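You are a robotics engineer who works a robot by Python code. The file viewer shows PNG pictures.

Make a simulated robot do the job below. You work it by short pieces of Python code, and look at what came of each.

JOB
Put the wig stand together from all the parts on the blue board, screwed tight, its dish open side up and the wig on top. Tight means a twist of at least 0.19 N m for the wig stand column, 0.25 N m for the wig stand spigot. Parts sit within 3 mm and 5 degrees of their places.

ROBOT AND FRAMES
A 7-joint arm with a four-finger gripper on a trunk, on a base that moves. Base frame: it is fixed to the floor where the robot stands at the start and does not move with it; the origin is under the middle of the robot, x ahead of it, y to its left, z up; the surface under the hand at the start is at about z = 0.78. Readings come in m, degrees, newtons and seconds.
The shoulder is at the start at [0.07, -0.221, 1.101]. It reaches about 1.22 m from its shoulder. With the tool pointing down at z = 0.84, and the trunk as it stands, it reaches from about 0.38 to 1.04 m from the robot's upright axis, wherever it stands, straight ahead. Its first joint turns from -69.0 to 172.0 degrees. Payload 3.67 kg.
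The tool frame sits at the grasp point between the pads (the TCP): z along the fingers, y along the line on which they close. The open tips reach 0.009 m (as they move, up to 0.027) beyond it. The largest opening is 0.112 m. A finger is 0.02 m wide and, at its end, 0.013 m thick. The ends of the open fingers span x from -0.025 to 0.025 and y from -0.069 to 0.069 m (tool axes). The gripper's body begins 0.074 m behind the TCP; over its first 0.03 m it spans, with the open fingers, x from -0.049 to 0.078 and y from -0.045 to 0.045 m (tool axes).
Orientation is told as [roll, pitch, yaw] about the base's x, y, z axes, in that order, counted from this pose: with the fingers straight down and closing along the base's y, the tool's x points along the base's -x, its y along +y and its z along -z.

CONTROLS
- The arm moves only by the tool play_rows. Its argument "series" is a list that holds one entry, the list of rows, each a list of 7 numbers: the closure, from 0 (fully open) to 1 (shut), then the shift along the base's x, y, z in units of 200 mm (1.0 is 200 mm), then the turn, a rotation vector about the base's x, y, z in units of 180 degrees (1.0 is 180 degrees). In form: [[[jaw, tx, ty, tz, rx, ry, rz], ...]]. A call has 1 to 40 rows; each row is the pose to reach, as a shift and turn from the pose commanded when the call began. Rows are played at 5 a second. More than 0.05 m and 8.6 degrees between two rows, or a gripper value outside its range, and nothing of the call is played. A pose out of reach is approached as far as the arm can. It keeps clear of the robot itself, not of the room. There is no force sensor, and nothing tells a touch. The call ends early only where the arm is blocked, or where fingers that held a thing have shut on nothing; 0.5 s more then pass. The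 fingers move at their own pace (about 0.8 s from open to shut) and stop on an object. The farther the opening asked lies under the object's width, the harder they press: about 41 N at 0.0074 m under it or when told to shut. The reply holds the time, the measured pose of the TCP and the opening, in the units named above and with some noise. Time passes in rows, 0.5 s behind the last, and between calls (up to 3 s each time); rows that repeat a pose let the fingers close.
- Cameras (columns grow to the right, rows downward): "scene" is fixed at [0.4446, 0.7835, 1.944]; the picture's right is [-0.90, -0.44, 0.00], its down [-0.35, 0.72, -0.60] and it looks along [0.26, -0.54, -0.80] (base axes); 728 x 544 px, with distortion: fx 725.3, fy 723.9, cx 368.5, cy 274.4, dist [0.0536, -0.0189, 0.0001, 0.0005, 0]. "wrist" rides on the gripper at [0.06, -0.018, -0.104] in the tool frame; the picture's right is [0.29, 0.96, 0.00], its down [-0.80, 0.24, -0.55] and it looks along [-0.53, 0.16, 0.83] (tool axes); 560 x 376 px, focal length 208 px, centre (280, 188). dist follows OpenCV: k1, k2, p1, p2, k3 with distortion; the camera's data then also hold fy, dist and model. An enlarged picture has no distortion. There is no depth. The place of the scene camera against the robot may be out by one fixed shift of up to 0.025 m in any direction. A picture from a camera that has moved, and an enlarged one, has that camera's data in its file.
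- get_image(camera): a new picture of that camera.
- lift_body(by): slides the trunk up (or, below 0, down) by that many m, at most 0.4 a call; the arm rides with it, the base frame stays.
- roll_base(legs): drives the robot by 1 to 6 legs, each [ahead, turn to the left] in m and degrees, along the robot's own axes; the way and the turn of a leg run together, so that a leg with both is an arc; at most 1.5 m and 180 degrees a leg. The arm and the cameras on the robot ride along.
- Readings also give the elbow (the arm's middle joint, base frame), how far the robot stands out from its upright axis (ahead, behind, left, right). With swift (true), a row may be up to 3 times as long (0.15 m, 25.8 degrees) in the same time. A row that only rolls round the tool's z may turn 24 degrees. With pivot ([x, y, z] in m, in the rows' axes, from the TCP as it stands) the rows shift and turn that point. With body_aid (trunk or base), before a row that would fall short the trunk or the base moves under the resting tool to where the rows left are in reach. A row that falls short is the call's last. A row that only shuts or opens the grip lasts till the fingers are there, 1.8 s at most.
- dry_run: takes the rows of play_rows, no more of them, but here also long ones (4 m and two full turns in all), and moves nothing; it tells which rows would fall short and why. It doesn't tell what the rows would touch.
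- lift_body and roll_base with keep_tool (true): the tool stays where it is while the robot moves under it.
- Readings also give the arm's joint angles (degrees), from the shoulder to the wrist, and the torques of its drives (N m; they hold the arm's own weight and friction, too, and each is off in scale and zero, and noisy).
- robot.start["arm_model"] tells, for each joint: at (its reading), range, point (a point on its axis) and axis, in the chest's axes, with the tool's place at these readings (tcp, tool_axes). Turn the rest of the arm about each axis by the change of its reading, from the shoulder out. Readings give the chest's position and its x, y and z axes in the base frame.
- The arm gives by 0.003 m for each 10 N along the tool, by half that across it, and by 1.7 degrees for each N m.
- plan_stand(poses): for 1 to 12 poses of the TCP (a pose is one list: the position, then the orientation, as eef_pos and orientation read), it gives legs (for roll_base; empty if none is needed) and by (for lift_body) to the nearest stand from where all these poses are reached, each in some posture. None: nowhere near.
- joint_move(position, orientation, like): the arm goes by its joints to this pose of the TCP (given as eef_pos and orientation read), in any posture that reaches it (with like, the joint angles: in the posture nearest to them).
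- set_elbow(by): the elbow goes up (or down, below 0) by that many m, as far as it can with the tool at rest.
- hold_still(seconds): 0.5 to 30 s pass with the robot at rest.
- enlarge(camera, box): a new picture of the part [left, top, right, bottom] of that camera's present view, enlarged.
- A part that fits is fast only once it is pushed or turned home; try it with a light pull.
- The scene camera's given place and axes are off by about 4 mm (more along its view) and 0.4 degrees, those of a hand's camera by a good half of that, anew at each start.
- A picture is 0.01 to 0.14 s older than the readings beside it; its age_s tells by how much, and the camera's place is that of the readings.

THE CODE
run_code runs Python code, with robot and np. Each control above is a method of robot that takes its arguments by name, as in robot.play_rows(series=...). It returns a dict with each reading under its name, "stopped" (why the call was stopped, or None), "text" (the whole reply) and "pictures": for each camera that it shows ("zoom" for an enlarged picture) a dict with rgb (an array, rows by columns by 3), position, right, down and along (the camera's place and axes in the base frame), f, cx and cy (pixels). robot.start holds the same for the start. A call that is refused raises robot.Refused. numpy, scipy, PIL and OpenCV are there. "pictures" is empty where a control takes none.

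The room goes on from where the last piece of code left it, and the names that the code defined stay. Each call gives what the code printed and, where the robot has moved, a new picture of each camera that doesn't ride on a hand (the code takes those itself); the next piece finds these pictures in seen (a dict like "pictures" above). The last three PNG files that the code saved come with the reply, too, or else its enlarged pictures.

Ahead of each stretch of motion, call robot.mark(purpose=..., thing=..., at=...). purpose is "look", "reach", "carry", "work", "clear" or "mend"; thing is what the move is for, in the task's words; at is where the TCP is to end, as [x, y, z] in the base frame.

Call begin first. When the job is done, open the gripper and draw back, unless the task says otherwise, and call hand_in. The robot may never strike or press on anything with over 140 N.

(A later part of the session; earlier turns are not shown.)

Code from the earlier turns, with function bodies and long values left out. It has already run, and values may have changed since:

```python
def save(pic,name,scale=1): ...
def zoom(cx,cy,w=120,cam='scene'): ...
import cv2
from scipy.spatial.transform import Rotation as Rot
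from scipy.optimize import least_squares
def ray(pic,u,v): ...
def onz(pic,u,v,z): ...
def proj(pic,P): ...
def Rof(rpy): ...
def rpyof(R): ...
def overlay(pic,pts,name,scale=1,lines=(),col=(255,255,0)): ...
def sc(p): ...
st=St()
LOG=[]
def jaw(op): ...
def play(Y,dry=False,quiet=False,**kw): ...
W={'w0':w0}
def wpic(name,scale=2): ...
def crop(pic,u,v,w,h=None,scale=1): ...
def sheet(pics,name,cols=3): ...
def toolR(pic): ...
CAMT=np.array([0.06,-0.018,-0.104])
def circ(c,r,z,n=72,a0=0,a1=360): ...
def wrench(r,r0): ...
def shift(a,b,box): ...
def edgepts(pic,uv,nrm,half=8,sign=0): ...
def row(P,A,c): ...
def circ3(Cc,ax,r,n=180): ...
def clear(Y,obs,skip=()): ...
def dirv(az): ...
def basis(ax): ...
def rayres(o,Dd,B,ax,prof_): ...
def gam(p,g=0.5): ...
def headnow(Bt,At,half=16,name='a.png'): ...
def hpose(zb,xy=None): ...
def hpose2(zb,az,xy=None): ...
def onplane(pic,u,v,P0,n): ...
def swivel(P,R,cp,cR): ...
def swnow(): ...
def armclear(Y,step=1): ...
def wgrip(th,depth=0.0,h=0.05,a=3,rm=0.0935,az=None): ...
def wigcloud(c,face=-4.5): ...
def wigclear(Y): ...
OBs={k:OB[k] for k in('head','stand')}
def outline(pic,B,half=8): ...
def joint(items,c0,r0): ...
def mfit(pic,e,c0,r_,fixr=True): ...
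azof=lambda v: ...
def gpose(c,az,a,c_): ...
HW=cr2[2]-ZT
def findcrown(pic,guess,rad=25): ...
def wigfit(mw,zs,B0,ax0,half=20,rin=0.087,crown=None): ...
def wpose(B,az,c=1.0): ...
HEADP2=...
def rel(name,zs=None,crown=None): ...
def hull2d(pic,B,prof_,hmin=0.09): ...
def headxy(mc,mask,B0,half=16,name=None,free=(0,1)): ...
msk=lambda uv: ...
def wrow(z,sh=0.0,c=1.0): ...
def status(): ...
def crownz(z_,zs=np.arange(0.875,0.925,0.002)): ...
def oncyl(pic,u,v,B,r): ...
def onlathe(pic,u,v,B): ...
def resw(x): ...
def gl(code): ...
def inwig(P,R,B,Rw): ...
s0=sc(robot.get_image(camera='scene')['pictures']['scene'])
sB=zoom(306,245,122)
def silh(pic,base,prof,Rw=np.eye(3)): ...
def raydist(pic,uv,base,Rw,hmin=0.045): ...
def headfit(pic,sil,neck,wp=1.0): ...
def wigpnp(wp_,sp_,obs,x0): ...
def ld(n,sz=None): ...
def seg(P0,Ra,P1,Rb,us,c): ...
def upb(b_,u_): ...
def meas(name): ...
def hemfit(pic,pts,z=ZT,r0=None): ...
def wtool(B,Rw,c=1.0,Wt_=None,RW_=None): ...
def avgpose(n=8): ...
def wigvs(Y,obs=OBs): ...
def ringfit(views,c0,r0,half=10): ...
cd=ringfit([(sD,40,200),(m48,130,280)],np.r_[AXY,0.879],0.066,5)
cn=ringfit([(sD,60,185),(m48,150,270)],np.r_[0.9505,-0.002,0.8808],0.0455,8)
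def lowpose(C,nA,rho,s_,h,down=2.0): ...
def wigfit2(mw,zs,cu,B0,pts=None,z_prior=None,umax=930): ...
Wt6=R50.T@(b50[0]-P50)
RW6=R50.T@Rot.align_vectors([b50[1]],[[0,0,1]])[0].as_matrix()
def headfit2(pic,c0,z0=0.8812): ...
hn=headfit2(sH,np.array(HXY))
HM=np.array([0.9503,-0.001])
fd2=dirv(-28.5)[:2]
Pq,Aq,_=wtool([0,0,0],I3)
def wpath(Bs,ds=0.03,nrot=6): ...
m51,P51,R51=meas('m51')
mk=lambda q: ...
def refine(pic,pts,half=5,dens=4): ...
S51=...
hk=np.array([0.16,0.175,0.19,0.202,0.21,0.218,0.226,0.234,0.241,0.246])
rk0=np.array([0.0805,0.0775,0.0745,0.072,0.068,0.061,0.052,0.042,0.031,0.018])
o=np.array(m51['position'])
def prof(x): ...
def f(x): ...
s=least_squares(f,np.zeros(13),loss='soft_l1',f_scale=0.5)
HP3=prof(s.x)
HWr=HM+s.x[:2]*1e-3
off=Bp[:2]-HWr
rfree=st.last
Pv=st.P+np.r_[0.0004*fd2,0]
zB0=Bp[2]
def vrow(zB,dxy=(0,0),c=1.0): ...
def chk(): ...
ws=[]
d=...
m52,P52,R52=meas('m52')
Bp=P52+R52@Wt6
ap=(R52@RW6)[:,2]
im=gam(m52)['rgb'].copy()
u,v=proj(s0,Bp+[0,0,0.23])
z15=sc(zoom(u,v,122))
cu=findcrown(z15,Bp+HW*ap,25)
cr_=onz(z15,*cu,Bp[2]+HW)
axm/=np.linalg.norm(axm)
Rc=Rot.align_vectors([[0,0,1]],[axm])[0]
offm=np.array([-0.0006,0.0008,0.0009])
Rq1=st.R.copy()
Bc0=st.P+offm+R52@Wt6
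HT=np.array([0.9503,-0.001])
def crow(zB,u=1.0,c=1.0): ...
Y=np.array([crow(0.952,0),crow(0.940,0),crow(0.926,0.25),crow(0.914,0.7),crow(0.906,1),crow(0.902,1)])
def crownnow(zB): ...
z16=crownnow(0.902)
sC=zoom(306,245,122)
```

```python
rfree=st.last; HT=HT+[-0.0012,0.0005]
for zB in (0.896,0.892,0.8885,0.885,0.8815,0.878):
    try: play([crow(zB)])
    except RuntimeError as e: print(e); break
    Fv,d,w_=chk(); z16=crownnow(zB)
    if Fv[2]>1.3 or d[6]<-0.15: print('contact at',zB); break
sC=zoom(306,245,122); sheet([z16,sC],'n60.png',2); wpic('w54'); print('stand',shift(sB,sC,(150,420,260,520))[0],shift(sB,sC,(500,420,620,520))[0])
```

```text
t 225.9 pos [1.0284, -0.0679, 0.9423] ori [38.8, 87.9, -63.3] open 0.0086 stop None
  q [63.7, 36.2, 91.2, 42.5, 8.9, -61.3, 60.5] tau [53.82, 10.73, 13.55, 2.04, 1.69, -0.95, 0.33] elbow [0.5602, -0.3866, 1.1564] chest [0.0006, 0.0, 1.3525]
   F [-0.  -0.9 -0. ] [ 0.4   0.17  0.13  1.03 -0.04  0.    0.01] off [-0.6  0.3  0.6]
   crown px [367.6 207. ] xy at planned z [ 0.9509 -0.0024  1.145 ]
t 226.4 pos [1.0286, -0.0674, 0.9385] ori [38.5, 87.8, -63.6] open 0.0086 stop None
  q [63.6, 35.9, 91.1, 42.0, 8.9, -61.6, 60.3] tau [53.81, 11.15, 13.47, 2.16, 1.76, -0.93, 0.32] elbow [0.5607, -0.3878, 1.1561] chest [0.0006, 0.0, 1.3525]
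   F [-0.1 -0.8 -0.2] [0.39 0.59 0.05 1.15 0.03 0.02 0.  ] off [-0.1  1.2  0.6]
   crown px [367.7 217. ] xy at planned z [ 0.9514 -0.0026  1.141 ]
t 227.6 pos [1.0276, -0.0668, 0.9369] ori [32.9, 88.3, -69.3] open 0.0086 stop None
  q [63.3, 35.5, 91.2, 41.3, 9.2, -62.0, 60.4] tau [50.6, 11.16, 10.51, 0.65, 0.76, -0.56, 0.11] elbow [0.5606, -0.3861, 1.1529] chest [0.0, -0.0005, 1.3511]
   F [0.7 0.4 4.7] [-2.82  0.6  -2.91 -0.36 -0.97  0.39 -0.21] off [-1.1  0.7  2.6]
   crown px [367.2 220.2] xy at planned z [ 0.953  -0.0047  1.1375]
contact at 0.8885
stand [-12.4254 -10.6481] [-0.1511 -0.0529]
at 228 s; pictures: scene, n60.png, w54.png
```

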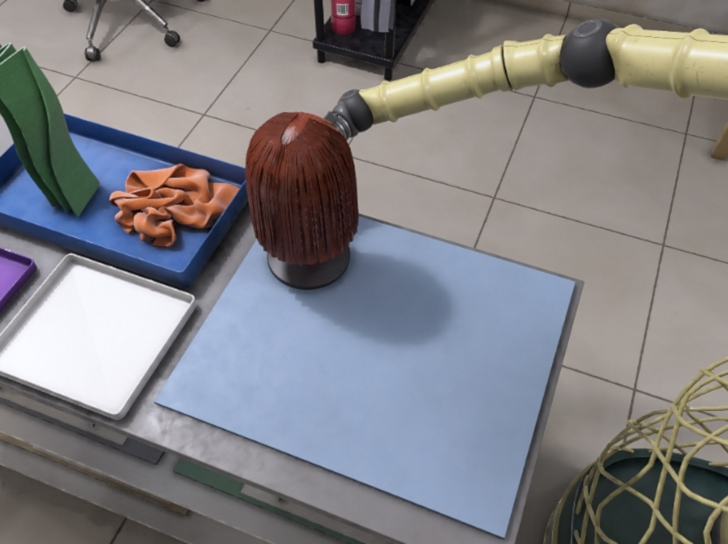

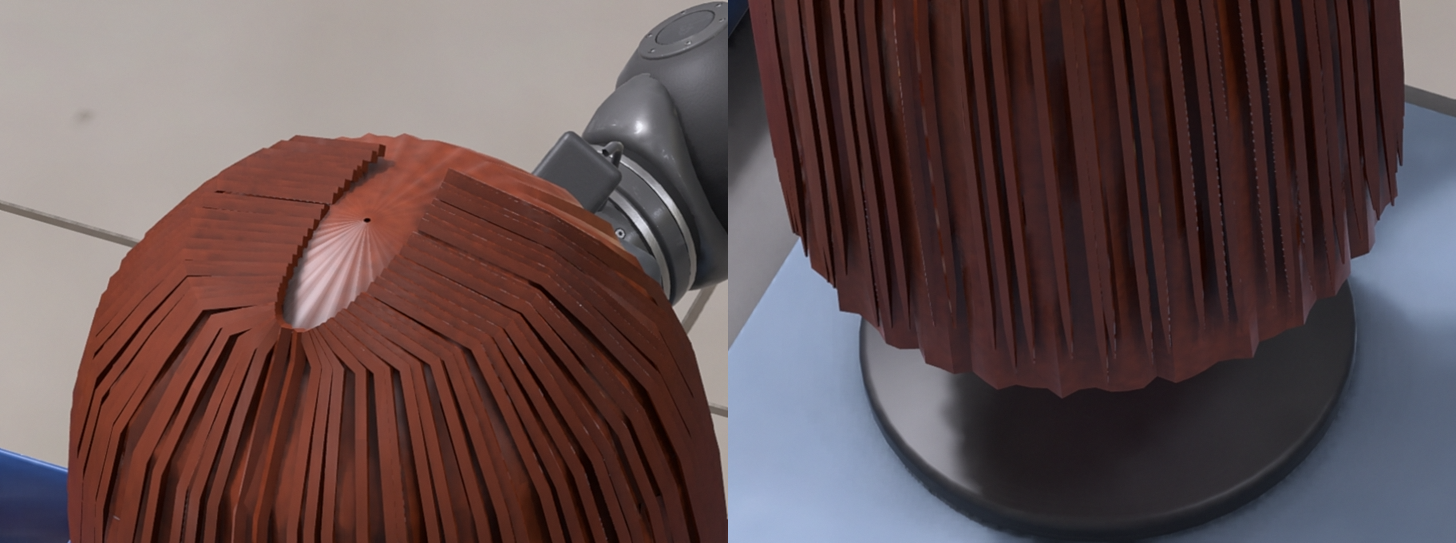

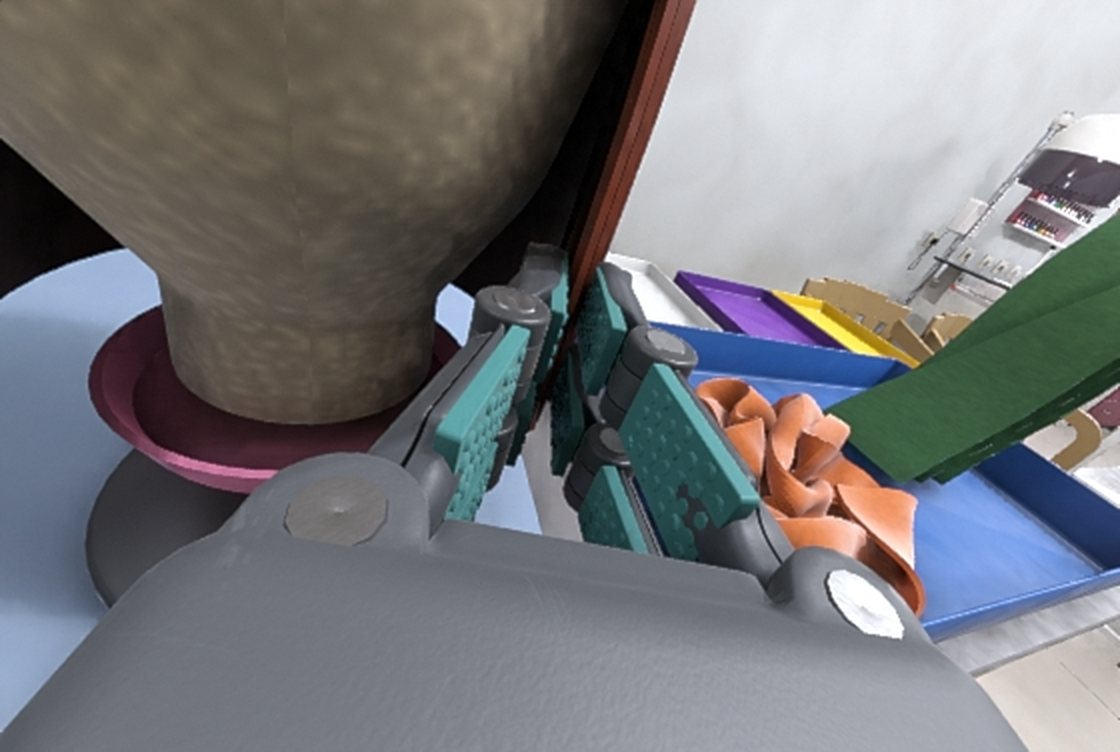

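```python
robot.mark(purpose='clear',thing='wig',at=[float(a) for a in st.P-0.13*st.R[:,2]])
try: play([row(st.P+[0,0,0.001],st.rpy,jaw(0.018))])
except RuntimeError as e: print(e)
chk(); z17=crownnow(0.891); sE=zoom(306,245,122); sheet([z16,z17,sC,sE],'n61.png',2); wpic('w55')
```

```text
t 228.3 pos [1.0281, -0.0673, 0.9358] ori [45.2, 87.8, -57.0] open 0.0184 stop None
  q [63.3, 35.6, 91.2, 41.3, 9.1, -62.0, 59.9] tau [52.42, 10.37, 12.52, 0.95, 1.24, -0.85, 0.18] elbow [0.5584, -0.3843, 1.1545] chest [0.0004, -0.0006, 1.351]
   F [ 0.6 -0.1  2. ] [-1.   -0.19 -0.9  -0.06 -0.49  0.1  -0.14] off [-0.7 -0.   0.6]
   crown px [367.3 222. ] xy at planned z [ 0.9511 -0.0017  1.14  ]
at 228 s; pictures: scene, n61.png, w55.png
```

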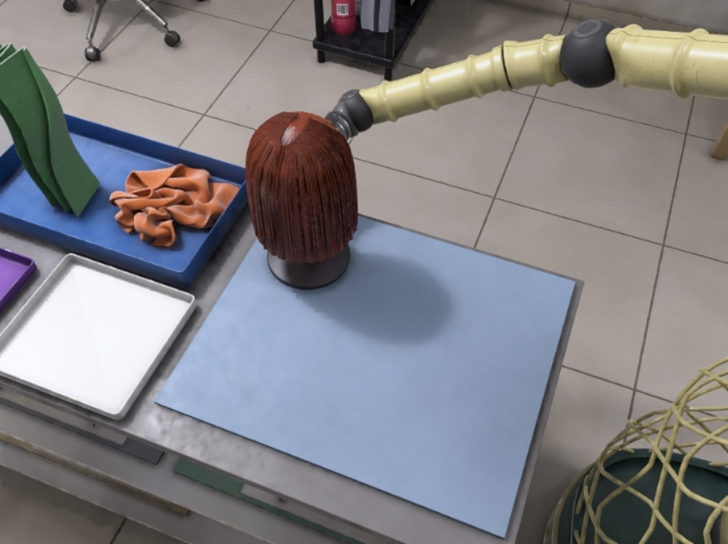

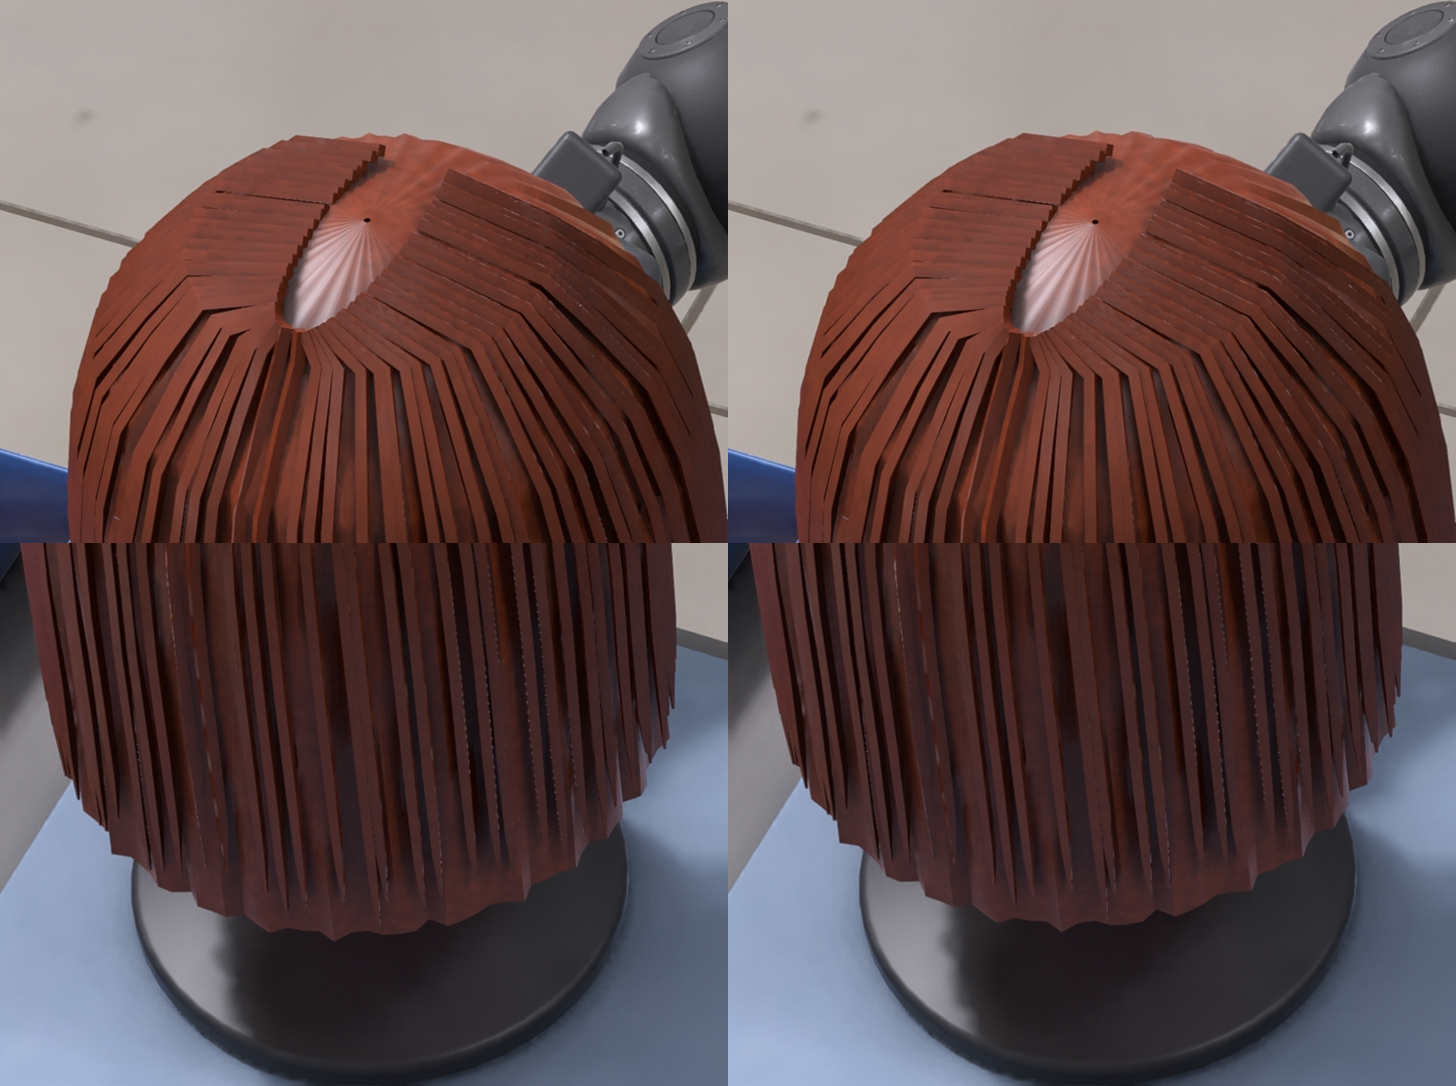

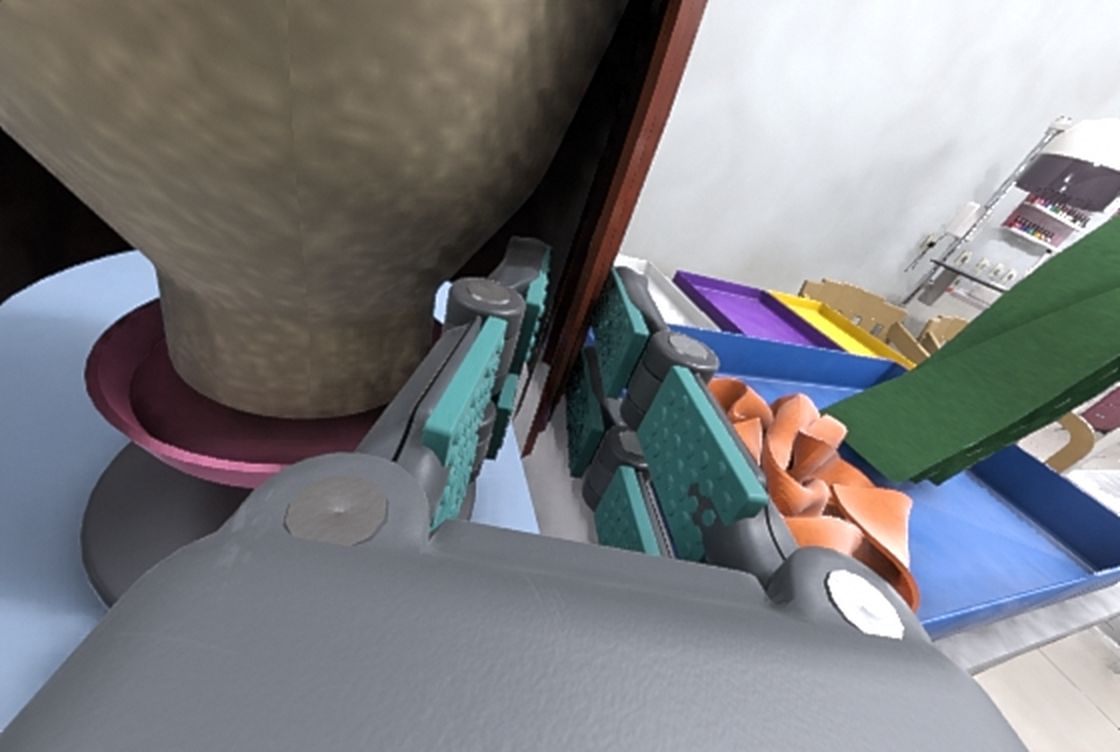

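```python
m55,P55,R55=meas('m55')
def hempts(pic,B,ax,ranges,half=14):
    uv=proj(pic,circ3(B,ax,0.087,720)); tg=np.gradient(uv,axis=0); tg/=np.linalg.norm(tg,axis=1)[:,None]; n=np.c_[tg[:,1],-tg[:,0]]
    ok=np.zeros(len(uv),bool)
    for (u0,u1,v1) in ranges: ok|=(uv[:,0]>u0)&(uv[:,0]<u1)&(uv[:,1]<v1)
    e,sv=edgepts(pic,uv[ok],n[ok],half); return e[sv>4]
Bg=np.array([0.9495,-0.002,0.891]); e55=hempts(m55,Bg,np.array([0,0,1.]),[(20,250,700)],22); print(len(e55))
overlay(crop(gam(m55),700,600,1400,1200),[],'n62.png',0.9,lines=[circ3(Bg,np.array([0,0,1.]),0.087,200),circ(cd[:2],0.066,cd[2],100,0,360),circ(cn[:2],0.0455,cn[2],100,0,360)])
overlay(sc(sE),[],'n63.png',1.8,lines=[circ3(np.r_[0.9503,-0.001,0.891],np.array([0,0,1.]),0.0992,200)])
save(gam(crop(m55,1120,660,500,600,1.6)),'n64.png')
```

```text
mosaic m55 9.9 s [0. 0. 0.] (829.9, 1120.0, 752.0) (829.9, 1120.0, 752.0)
tool [ 1.0283 -0.0679  0.936 ] [ 44.4617  87.8118 -57.6679] off [-0.7 -0.   0.6] [ 0.39 -0.03 -0.07]
58
at 228 s; pictures: n62.png, n63.png, n64.png
```

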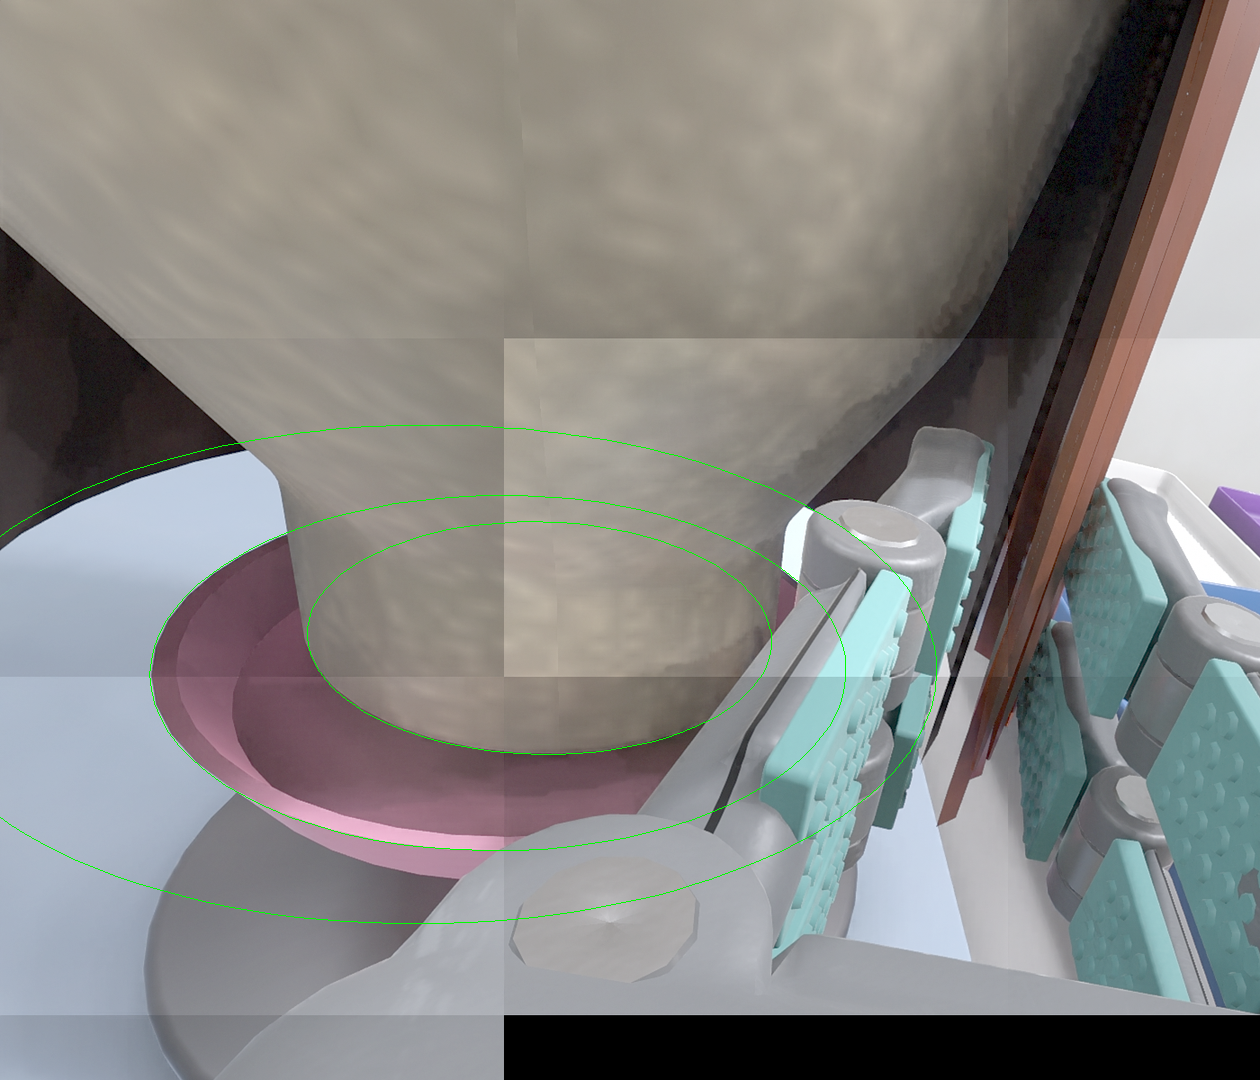

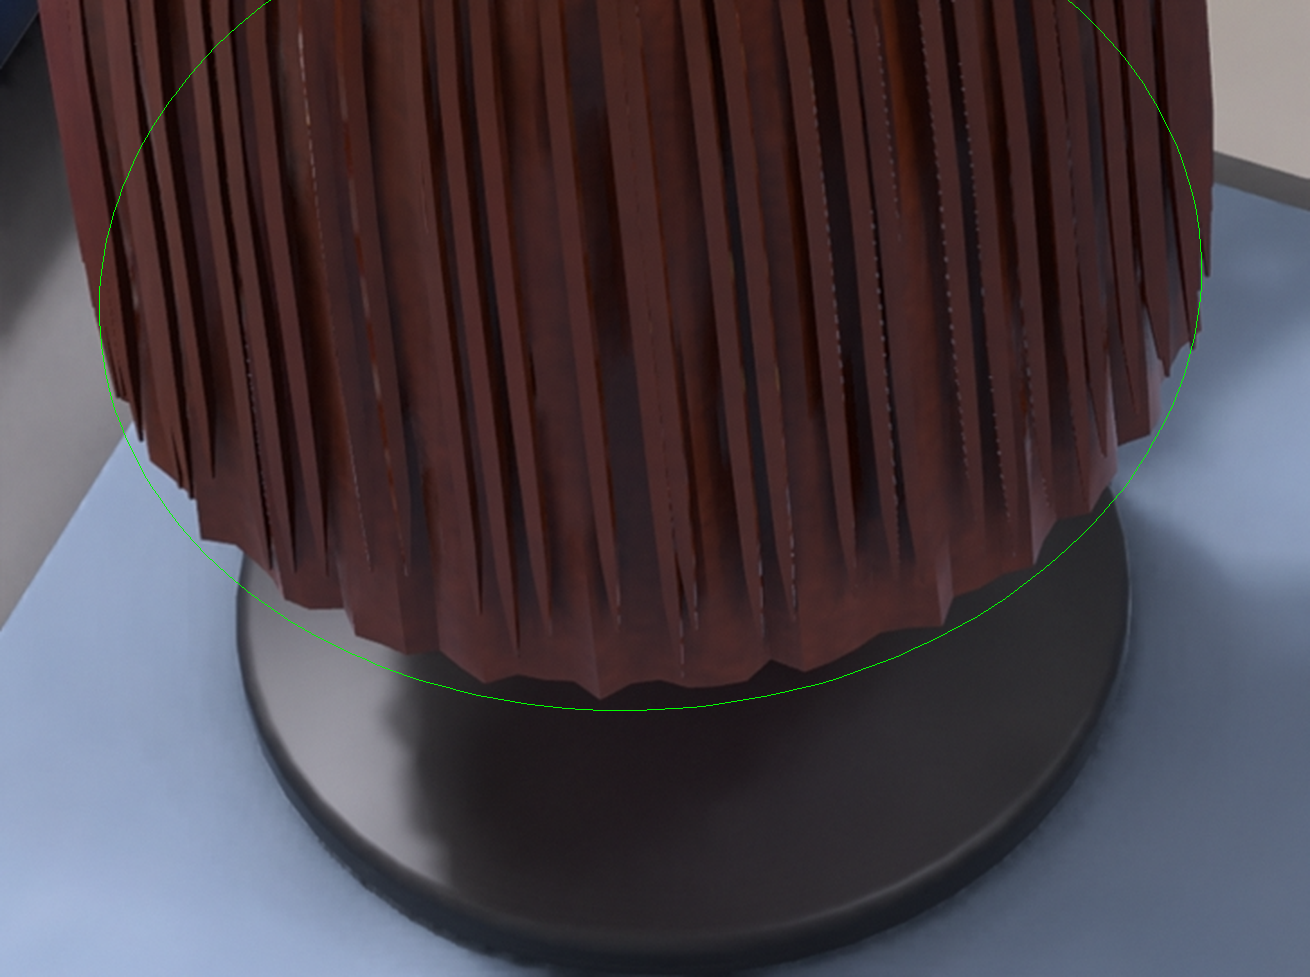

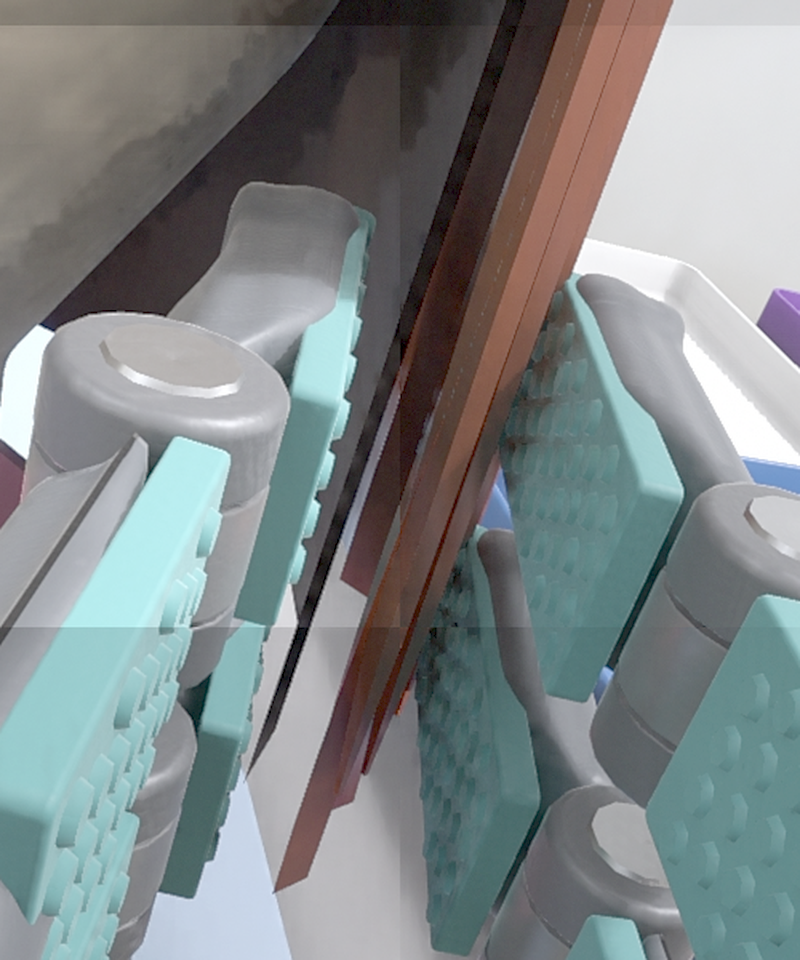

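```python
def corner(pic,uv,w=5):
    g=cv2.cvtColor(pic['rgb'],cv2.COLOR_RGB2GRAY); p=np.array([[np.array(uv,np.float32)-0.5]],np.float32)
    cv2.cornerSubPix(g,p,(w,w),(-1,-1),(3,30,0.01)); return p[0,0]+0.5
# reference: wig held and just seated
rc=LOG[-2][3]; Pc_=(np.array(rc['eef_pos'])+W['w54']['position']-toolR(W['w54'])@CAMT)/2; Rc_=Rot.from_matrix([toolR(W['w54']),Rof(rc['orientation'])]).mean().as_matrix()
Bref=Pc_+Rc_@Wt6; Rref=Rc_@RW6; print('held+seated',Bref,Rref[:,2],Bref+HW*Rref[:,2],'crown seen',onz(z16,367.2,220.2,Bref[2]+HW))
def track(a,b,uv,w=11,s=22):
    A=a['rgb'].astype(np.float32); Bb=b['rgb'].astype(np.float32); u,v=map(int,uv)
    r_=cv2.matchTemplate(Bb[v-w-s:v+w+s+1,u-w-s:u+w+s+1],A[v-w:v+w+1,u-w:u+w+1],cv2.TM_CCOEFF_NORMED); y,x=np.unravel_index(r_.argmax(),r_.shape)
    if not(0<x<2*s and 0<y<2*s): return None,0
    dx=0.5*(r_[y,x-1]-r_[y,x+1])/(r_[y,x-1]-2*r_[y,x]+r_[y,x+1]); dy=0.5*(r_[y-1,x]-r_[y+1,x])/(r_[y-1,x]-2*r_[y,x]+r_[y+1,x])
    return np.array(uv)+[x+dx-s,y+dy-s],r_.max()
sRef=sc(sC); PK=[(112,310),(163,345),(197,363),(271,387),(334,397),(447,382),(526,355),(578,322),(78,250),(641,250)]
def onpl(pic,uv,B,ax): o,d=ray(pic,*uv); return o+(B-o)@ax/(d@ax)*d
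PK3=[Rref.T@(onpl(sRef,p,Bref,Rref[:,2])-Bref) for p in PK]; print([round(np.hypot(*p[:2]),4) for p in PK3])
def wigall(mw,hem,zs,cu,sh,edge=None):
    tr=[track(sRef,sh,p) for p in PK[:8]]; o=np.array(mw['position']); d=np.array([ray(mw,*p)[1] for p in hem])
    def f(x):
        B=x[:3]*1e-3; Rw=Rot.from_rotvec(np.radians(x[3:])).as_matrix(); a=Rw[:,2]; t=(B-o)@a/(d@a)
        out=list((np.linalg.norm(o+t[:,None]*d-B,axis=1)-0.087)*1e3*np.sqrt(4/len(d)))+list((proj(zs,B+HW*a)-cu)/3.7*2)
        for (uv,q),P_ in zip(tr,PK3):
            if q>0.7: out+=list((proj(sh,B+Rw@P_)-uv)/3.1)
        if edge is not None:
            for uv,r_ in edge: out.append((np.linalg.norm(onpl(mw,uv,B,a)-B)-r_)*1e3)
        return np.array(out)
    s=least_squares(f,np.r_[950,-2,891,0,0,0.],loss='soft_l1',f_scale=0.7); B=s.x[:3]*1e-3; Rw=Rot.from_rotvec(np.radians(s.x[3:])).as_matrix()
    print('B',B,'rot',s.x[3:].round(2),'crown',B+HW*Rw[:,2],'rms',s.fun.std().round(2),'npk',sum(q>0.7 for _,q in tr),s.fun[-2:].round(1)); return B,Rw
B8,R8=wigall(m55,np.r_[e55,[np.array([810,508])/0.9]*10],z17,np.array([367.3,222.0]),sc(sE),[(np.array([937,826])/0.9,0.0977),(np.array([922,763])/0.9,0.087)])
nn=R55[:,1]
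for c_ in [(0.025,0,0.026),(-0.025,0,0.026)]:
    q=R8.T@(P55+R55@np.array(c_)-B8); print('rho,s,h',q[:2]@dirv(-12)[:2],q[:2]@dirv(78)[:2],q[2])
```

```text
held+seated [ 0.9482 -0.0003  0.8913] [ 0.0113 -0.0045  0.9999] [ 0.951  -0.0015  1.1403] crown seen [ 0.9512 -0.002   1.1403]
[np.float64(0.1007), np.float64(0.099), np.float64(0.0988), np.float64(0.0988), np.float64(0.0997), np.float64(0.0984), np.float64(0.0992), np.float64(0.0991), np.float64(0.0986), np.float64(0.0984)]
B [ 0.952  -0.0046  0.8916] rot [-0.77 -0.3   0.48] crown [ 0.9507 -0.0013  1.1406] rms 0.17 npk 8 [0.8 0.6]
rho,s,h 0.08758160310709849 -0.020937295607161094 0.06773811657118455
rho,s,h 0.08851003641009603 -0.021713873959429218 0.017752769341574527
at 228 s; pictures: none, as the robot has not moved
```

```python
Po=st.P+0.0035*st.R[:,1]; clear([row(Po,st.rpy,jaw(0.024))],OBs)
try: play([row(Po,st.rpy,jaw(0.024))])
except RuntimeError as e: print(e)
def wigstate(name,edge=None):
    m_,P_,R_=meas(name); z_=sc(zoom(295,135,122)); cu=findcrown(z_,np.r_[HT,0.891+HW],30); s_=sc(zoom(306,245,122)); print('crown px',cu.round(1),'hem px',track(sRef,s_,PK[4]))
    e=hempts(m_,B8,R8[:,2],[(20,230,700)],16); return wigall(m_,e,z_,cu,s_),m_,P_,R_,z_,s_
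(B9,R9),m56,P56,R56,z18,sF=wigstate('m56'); print(track(sRef,sc(sE),PK[4]))
save(gam(crop(m56,1120,660,500,600,1.6)),'n65.png'); sheet([sE,sF],'n66.png',2)
```

```text
{'head': (0.0061, 'dist-', 0), 'stand': (0.0311, 'dist-', 0), 'table': (0.1011, 'box', 0)}
t 229.1 pos [1.0323, -0.0683, 0.9357] ori [45.7, 87.9, -56.4] open 0.0244 stop None
  q [63.5, 34.9, 91.1, 40.0, 9.1, -62.7, 60.1] tau [52.04, 10.79, 12.18, 1.38, 1.25, -0.67, 0.19] elbow [0.5634, -0.3793, 1.1508] chest [0.0002, -0.0009, 1.351]
mosaic m56 9.0 s [0. 0. 0.] (829.9, 1120.0, 752.0) (829.9, 1120.0, 752.0)
tool [ 1.0328 -0.0684  0.9359] [ 43.2946  87.8961 -58.8311] off [0.4 0.2 0.4] [ 0.44  0.05 -0.06]
crown px [367.4 222. ] hem px (array([332.4536, 387.2212]), np.float32(0.9873508))
B [ 0.9519 -0.0053  0.8903] rot [-0.66 -0.09 -0.05] crown [ 0.9515 -0.0025  1.1393] rms 0.05 npk 8 [-0.  -0.2]
(array([333.4543, 387.2605]), np.float32(0.9868292))
at 229 s; pictures: scene, n65.png, n66.png
```

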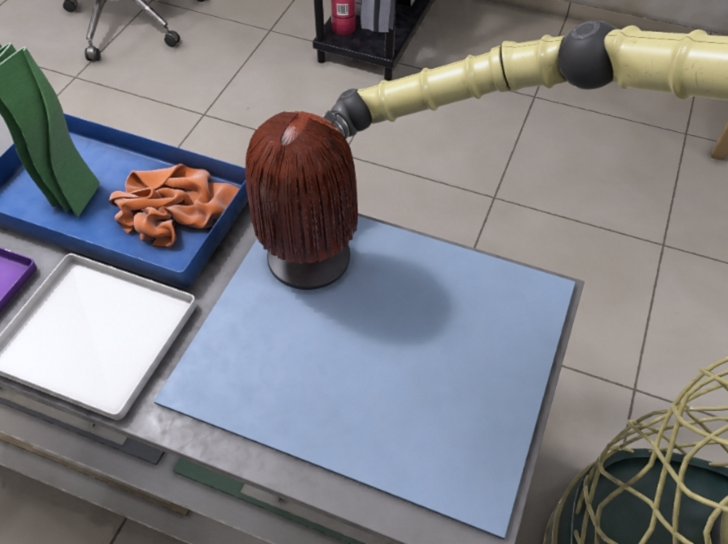

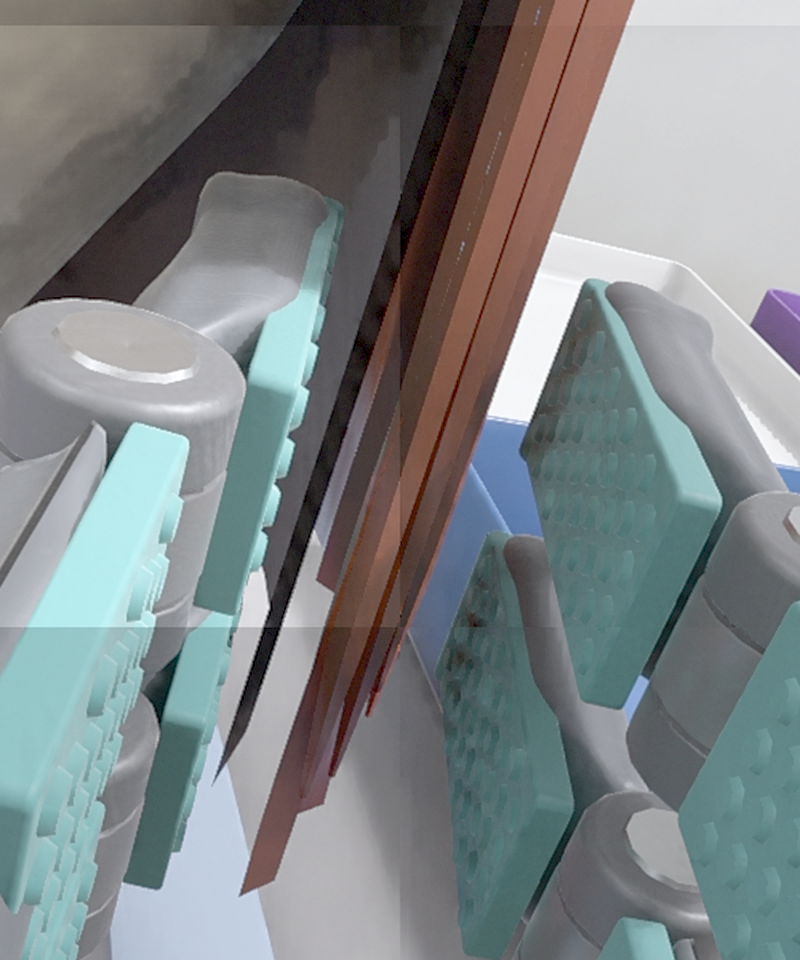

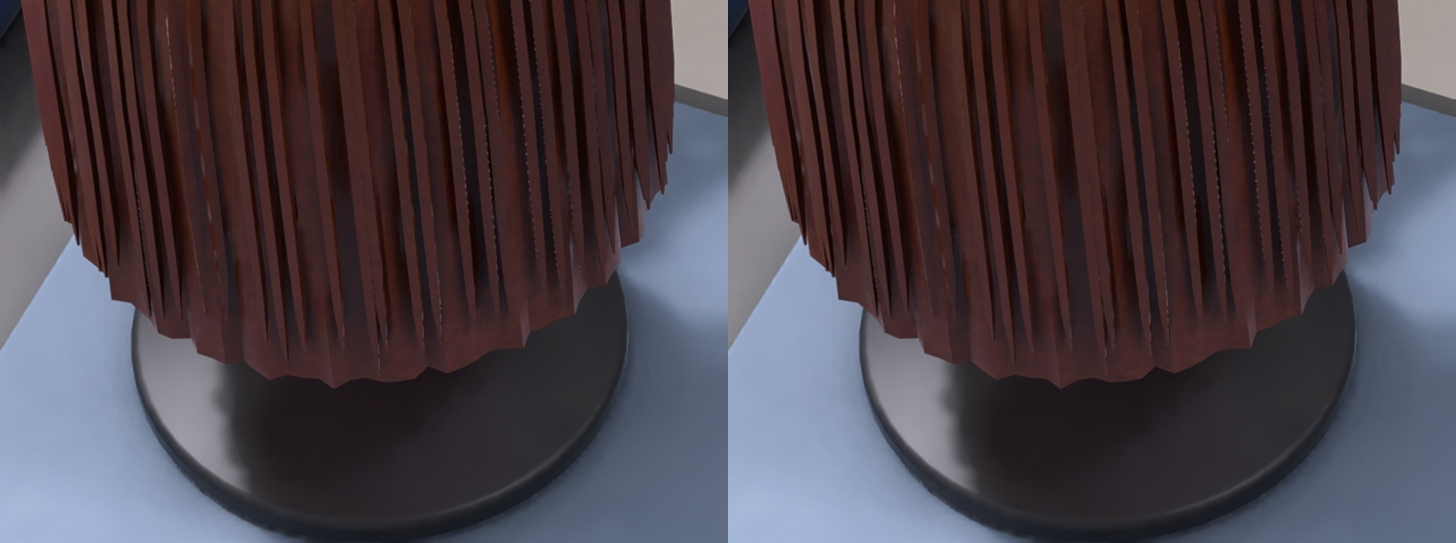

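```python
def circedges(pic,c,r0,a0,a1,half,n=80,thr=2.5):
    uv=proj(pic,circ(c[:2],r0,c[2],n,a0,a1)); tg=np.gradient(uv,axis=0); tg/=np.linalg.norm(tg,axis=1)[:,None]; nn=np.c_[tg[:,1],-tg[:,0]]
    ok=(np.abs((uv[:,1]+188)%376-188)>half+2)&(np.abs((uv[:,0]+280)%560-280)>half+2); e,sv=edgepts(pic,uv[ok],nn[ok],half); return e[sv>thr]
def rres(pic,e,c,r0,a=np.array([0,0,1.])):
    o=np.array(pic['position']); d=np.array([ray(pic,*p)[1] for p in e]); t=(c-o)@a/(d@a); return (np.linalg.norm(o+t[:,None]*d-c,axis=1)-r0)*1e3
def anchor(m_):
    g=gam(m_); e=circedges(g,cd,0.066,160,280,7)
    s=least_squares(lambda x:np.r_[rres(g,e,cd+x*1e-3,0.066),0.3*x],np.zeros(3),loss='cauchy',f_scale=0.25)
    q=dict(m_); q['position']=m_['position']-s.x*1e-3; g=gam(q); e2=circedges(g,cn,0.0455,215,320,7)
    s2=least_squares(lambda x:rres(g,e2,cn+np.r_[x,0]*1e-3,0.0455),np.zeros(2),loss='cauchy',f_scale=0.25)
    print('anchor shift',s.x.round(2),len(e),'neck',cn[:2]+s2.x*1e-3,len(e2),s2.fun.std().round(2)); return q,cn[:2]+s2.x*1e-3
uncrop=lambda u,v:np.array([u/1.6+870,v/1.6+360])
res_=[]
for m_,z_,cu,s_,ed in ((m55,z17,(367.3,222.0),sc(sE),[(275,893),(245,782)]),(m56,z18,(367.4,222.0),sF,[(240,896),(212,786)])):
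    q,nk=anchor(m_); e=hempts(q,B8,R8[:,2],[(20,230,700)],16)
    B_,R_=wigall(q,e,z_,np.array(cu),s_,[(uncrop(*ed[0]),0.0977),(uncrop(*ed[1]),0.087)]); res_.append((B_,R_,nk))
    print('  hem off',((B_[:2]-nk)*1e3).round(1),'crown off',(((B_+HW*R_[:,2])[:2]-nk)*1e3).round(1),'E2 az',azof((onpl(q,uncrop(*ed[0]),B_,R_[:,2])-B_)[:2]))
print('head axis px at crown height',proj(z18,np.r_[hn,1.1405]),proj(z18,np.r_[cn[:2],1.1405]))
```

```text
anchor shift [ 0.01  0.38 -0.36] 73 neck [ 0.9502 -0.0004] 73 0.31
B [ 0.9513 -0.0052  0.891 ] rot [-0.76 -0.   -0.1 ] crown [ 0.9513 -0.0019  1.14  ] rms 0.16 npk 8 [1.  0.7]
  hem off [ 1.1 -4.8] crown off [ 1.1 -1.5] E2 az -37.78436209573334
anchor shift [ 1.27 -0.53 -0.26] 49 neck [ 0.9501 -0.0006] 71 0.28
B [ 0.9515 -0.005   0.8911] rot [-0.74 -0.07 -0.15] crown [ 0.9511 -0.0018  1.14  ] rms 0.09 npk 8 [0.6 0.2]
  hem off [ 1.3 -4.4] crown off [ 1.  -1.2] E2 az -38.65377703592855
head axis px at crown height [369.2471 223.4453] [368.0044 223.9429]
at 229 s; pictures: none, as the robot has not moved
```

```python
Bw=(res_[0][0]+res_[1][0])/2+[0.0001,0,0]; Rw_=res_[1][1]; NK=np.array([0.95015,-0.0005])
offA=np.array([-0.0008,0.00015,0.00085]); dRA=Rot.from_rotvec(np.radians([0.42,0,-0.07])).as_matrix()
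def cmdfor(B,Rw,c=1.0):
    Rt=Rw@RW6.T; return row(B-Rt@Wt6-offA,rpyof(dRA.T@Rt),c)
y0=cmdfor(Bw,Rw_,jaw(0.018)); print(y0,st.P)
robot.mark(purpose='mend',thing='wig',at=[float(a) for a in y0[:3]])
rnone=st.last
try: play([y0,np.r_[y0[:6],jaw(0.014)],np.r_[y0[:6],1.0]])
except RuntimeError as e: print(e)
def quick():
    z_=sc(zoom(295,135,122)); cu=findcrown(z_,np.r_[HT,0.891+HW],30); s_=sc(zoom(306,245,122)); hp=track(sRef,s_,PK[4])[0]
    print('crown px',cu.round(2),'hem px',hp.round(2),'F',wrench(st.last,rnone)); return z_,cu,s_
z19,cu19,sG=quick(); m57,P57,R57=meas('m57'); q,nk=anchor(m57)
B10,R10=wigall(q,np.r_[hempts(q,Bw,Rw_[:,2],[(20,230,700)],16),hempts(q,Bw,Rw_[:,2],[(895,935,620)],16)],z19,cu19,sG); sheet([z19,sG],'n67.png',2)
```

```text
[  1.0314  -0.0713   0.9381  34.3701  86.6504 -67.7652   0.8393] [ 1.0324 -0.0686  0.9355]
t 230.1 pos [1.0318, -0.0705, 0.9378] ori [34.7, 86.6, -67.4] open 0.0075 stop None
  q [64.0, 35.8, 90.4, 41.4, 8.5, -61.5, 60.3] tau [54.14, 11.89, 12.78, 1.02, 1.62, -0.84, 0.3] elbow [0.5621, -0.3858, 1.1613] chest [0.0013, -0.0002, 1.3514]
crown px [364.29 221.31] hem px [333.8  386.67] F (array([ 0. ,  1.1, -2. ]), array([ 2.1 ,  1.1 ,  0.6 , -0.36,  0.37, -0.17,  0.11]))
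mosaic m57 10.5 s [0. 0. 0.] (829.9, 1120.0, 752.0) (829.9, 1120.0, 752.0)
tool [ 1.0319 -0.0711  0.9378] [ 33.7956  86.6047 -68.3314] off [ 0.5  0.3 -0.3] [-0.06  0.01  0.01]
anchor shift [ 0.47 -0.16 -0.92] 75 neck [ 0.9502 -0.0005] 71 0.08
B [ 0.9517 -0.005   0.8915] rot [-0.88 -0.01  0.25] crown [ 0.9517 -0.0012  1.1405] rms 0.04 npk 8 [ 0.  -0.2]
at 230 s; pictures: scene, n67.png
```

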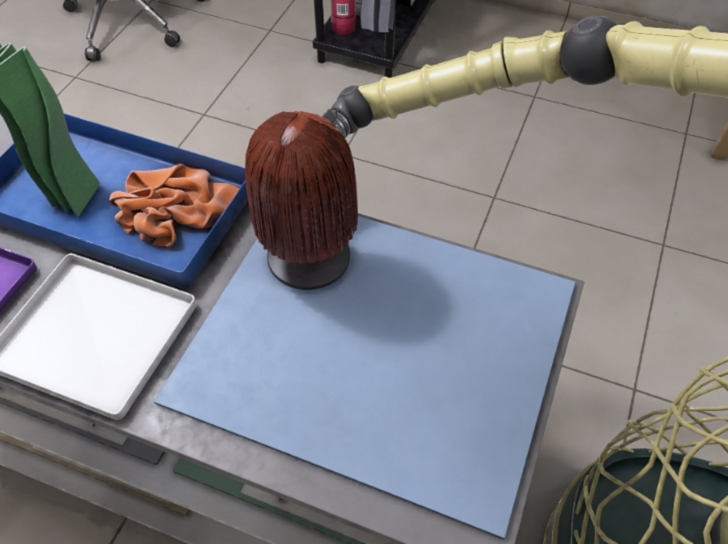

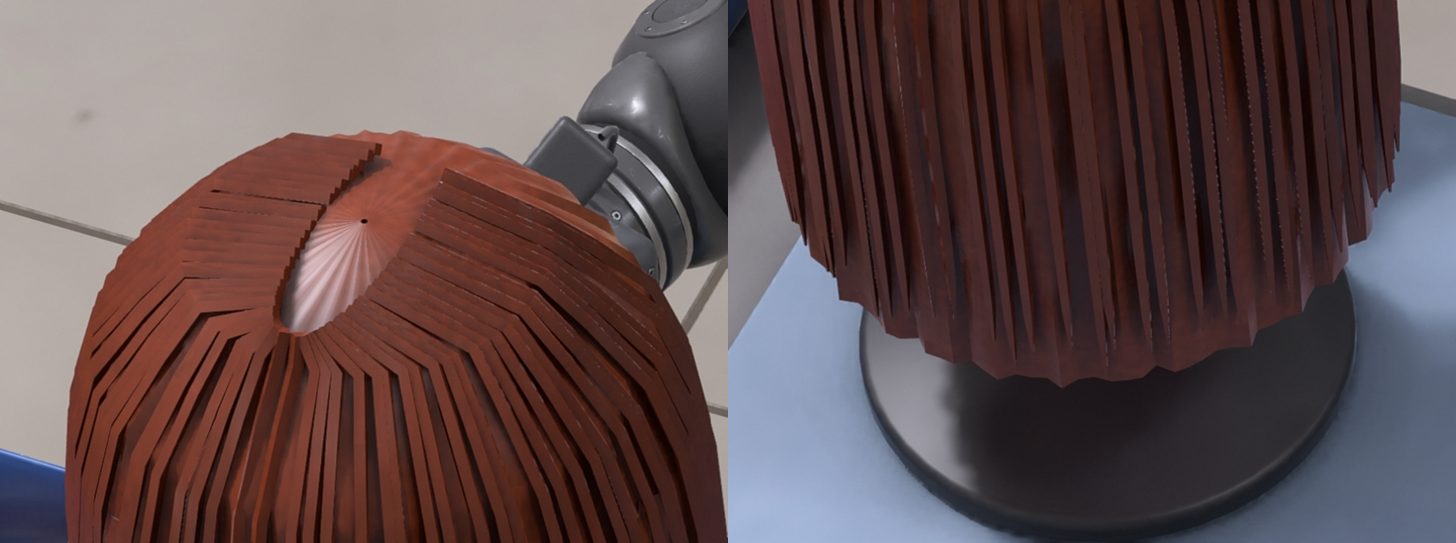

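```python
def corr(Bnow,Rnow,Bt,u,dz):
    Ru=Rot.from_rotvec(Rot.align_vectors([[0,0,1]],[Rnow[:,2]])[0].as_rotvec()*u).as_matrix()
    B=Bnow+np.r_[(Bt[:2]-Bnow[:2])*u,dz]; return row(B+Ru@(st.P-Bnow),rpyof(Ru@st.R),1.0)
Bt=np.r_[NK+[0.0006,-0.0018]]
Y=[corr(B10,R10,Bt,0.5,0.0008),corr(B10,R10,Bt,1,0.0006),corr(B10,R10,Bt,1,-0.0009)]
try: play(Y)
except RuntimeError as e: print(e)
z20,cu20,sI=quick(); m58,P58,R58=meas('m58'); q,nk=anchor(m58); Bg=np.r_[Bt,0.8912]; up=np.array([0,0,1.])
B11,R11=wigall(q,np.r_[hempts(q,Bg,up,[(20,230,700)],16),hempts(q,Bg,up,[(895,935,620)],16)],z20,cu20,sI); sheet([z20,sI],'n68.png',2)
print('hem off',((B11[:2]-NK)*1e3).round(1),'crown off',(((B11+HW*R11[:,2])[:2]-NK)*1e3).round(1),'target px',proj(z20,np.r_[Bt,1.14]))
```

```text
t 231.2 pos [1.0304, -0.0685, 0.9369] ori [44.9, 87.5, -57.3] open 0.0075 stop None
  q [63.0, 35.5, 92.6, 41.0, 7.5, -61.9, 60.5] tau [52.8, 11.5, 12.68, 1.32, 1.48, -0.81, 0.26] elbow [0.562, -0.3835, 1.1501] chest [0.0012, -0.0002, 1.3509]
crown px [372.32 220.57] hem px [334.38 390.3 ] F (array([ 0.2,  0.6, -1.2]), array([ 0.76,  0.71,  0.5 , -0.06,  0.23, -0.14,  0.07]))
mosaic m58 10.1 s [0. 0. 0.] (829.9, 1120.0, 752.0) (829.9, 1120.0, 752.0)
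tool [ 1.0309 -0.0687  0.9372] [ 44.7462  87.5071 -57.4201] off [0.5 0.6 1.1] [ 0.13 -0.09 -0.02]
anchor shift [ 0.15  0.07 -0.11] 74 neck [ 0.9501 -0.0005] 72 0.08
B [ 0.9509 -0.0029  0.8914] rot [-0.1  -0.23  0.61] crown [ 0.9499 -0.0025  1.1404] rms 0.05 npk 8 [0.  0.3]
hem off [ 0.8 -2.4] crown off [-0.2 -2. ] target px [369.3488 221.2365]
at 231 s; pictures: scene, n68.png
```

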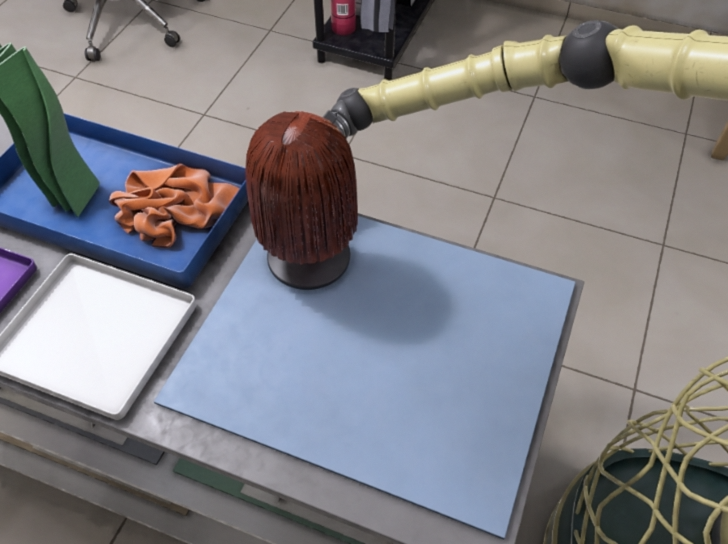

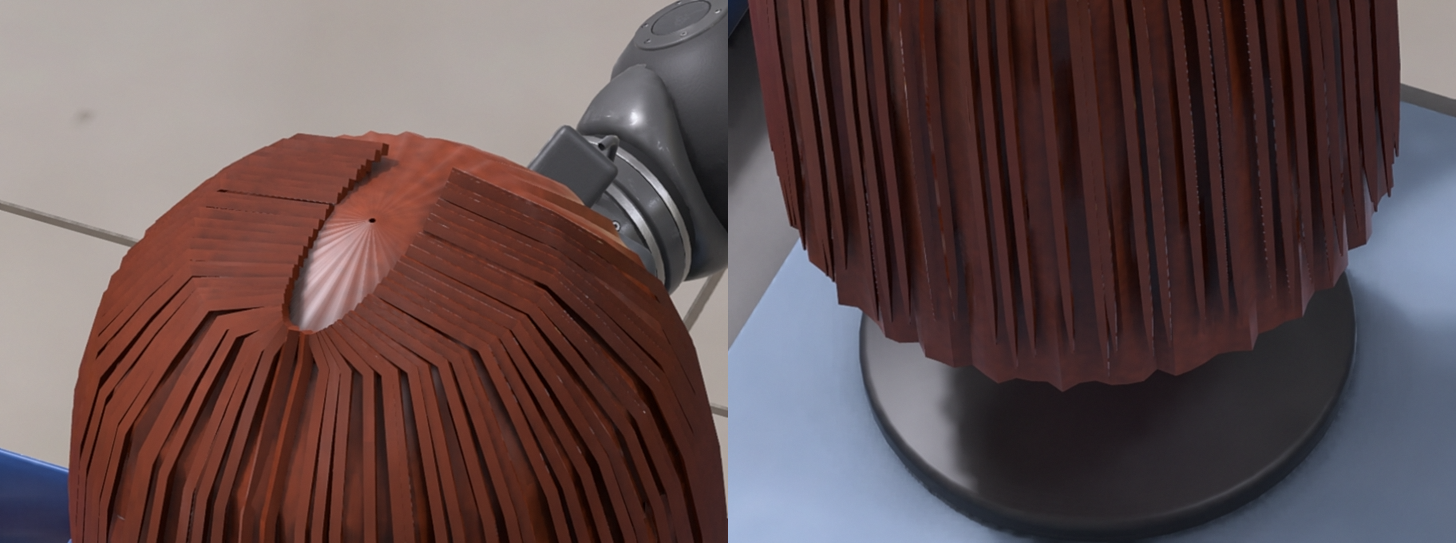

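```python
try: play([row(st.P+[0.0007,0.0001,-0.0002],st.rpy,1.0)])
except RuntimeError as e: print(e)
z21,cu21,sJ=quick()
if abs(cu21[0]-369.3)<2.5 and abs(cu21[1]-220.5)<1.5:
    robot.mark(purpose='clear',thing='wig',at=[float(a) for a in st.P-0.13*st.R[:,2]])
    play([row(st.P+0.001*st.R[:,1],st.rpy,jaw(0.024))])
    z22,cu22,sK=quick(); m59,P59,R59=meas('m59'); q59,nk=anchor(m59)
    B12,R12=wigall(q59,hempts(q59,Bg,up,[(20,230,700)],18),z22,cu22,sK)
    print('hem off',((B12[:2]-NK)*1e3).round(1),'crown off',(((B12+HW*R12[:,2])[:2]-NK)*1e3).round(1))
    save(gam(crop(m59,1120,660,500,600,1.6)),'n69.png'); sheet([z22,sK],'n70.png',2)
```

```text
t 231.6 pos [1.0307, -0.0687, 0.9368] ori [45.1, 87.5, -57.2] open 0.0075 stop None
  q [63.0, 35.3, 92.6, 40.7, 7.5, -62.1, 60.5] tau [51.86, 11.55, 11.71, 1.03, 1.27, -0.62, 0.21] elbow [0.5614, -0.3834, 1.1496] chest [0.001, -0.0001, 1.3509]
crown px [372.4 220. ] hem px [335.49 390.69] F (array([0. , 0.7, 0.2]), array([-0.18,  0.76, -0.47, -0.35,  0.02,  0.05,  0.02]))
at 232 s; pictures: scene, 1045_zoom.png, 1046_zoom.png
```

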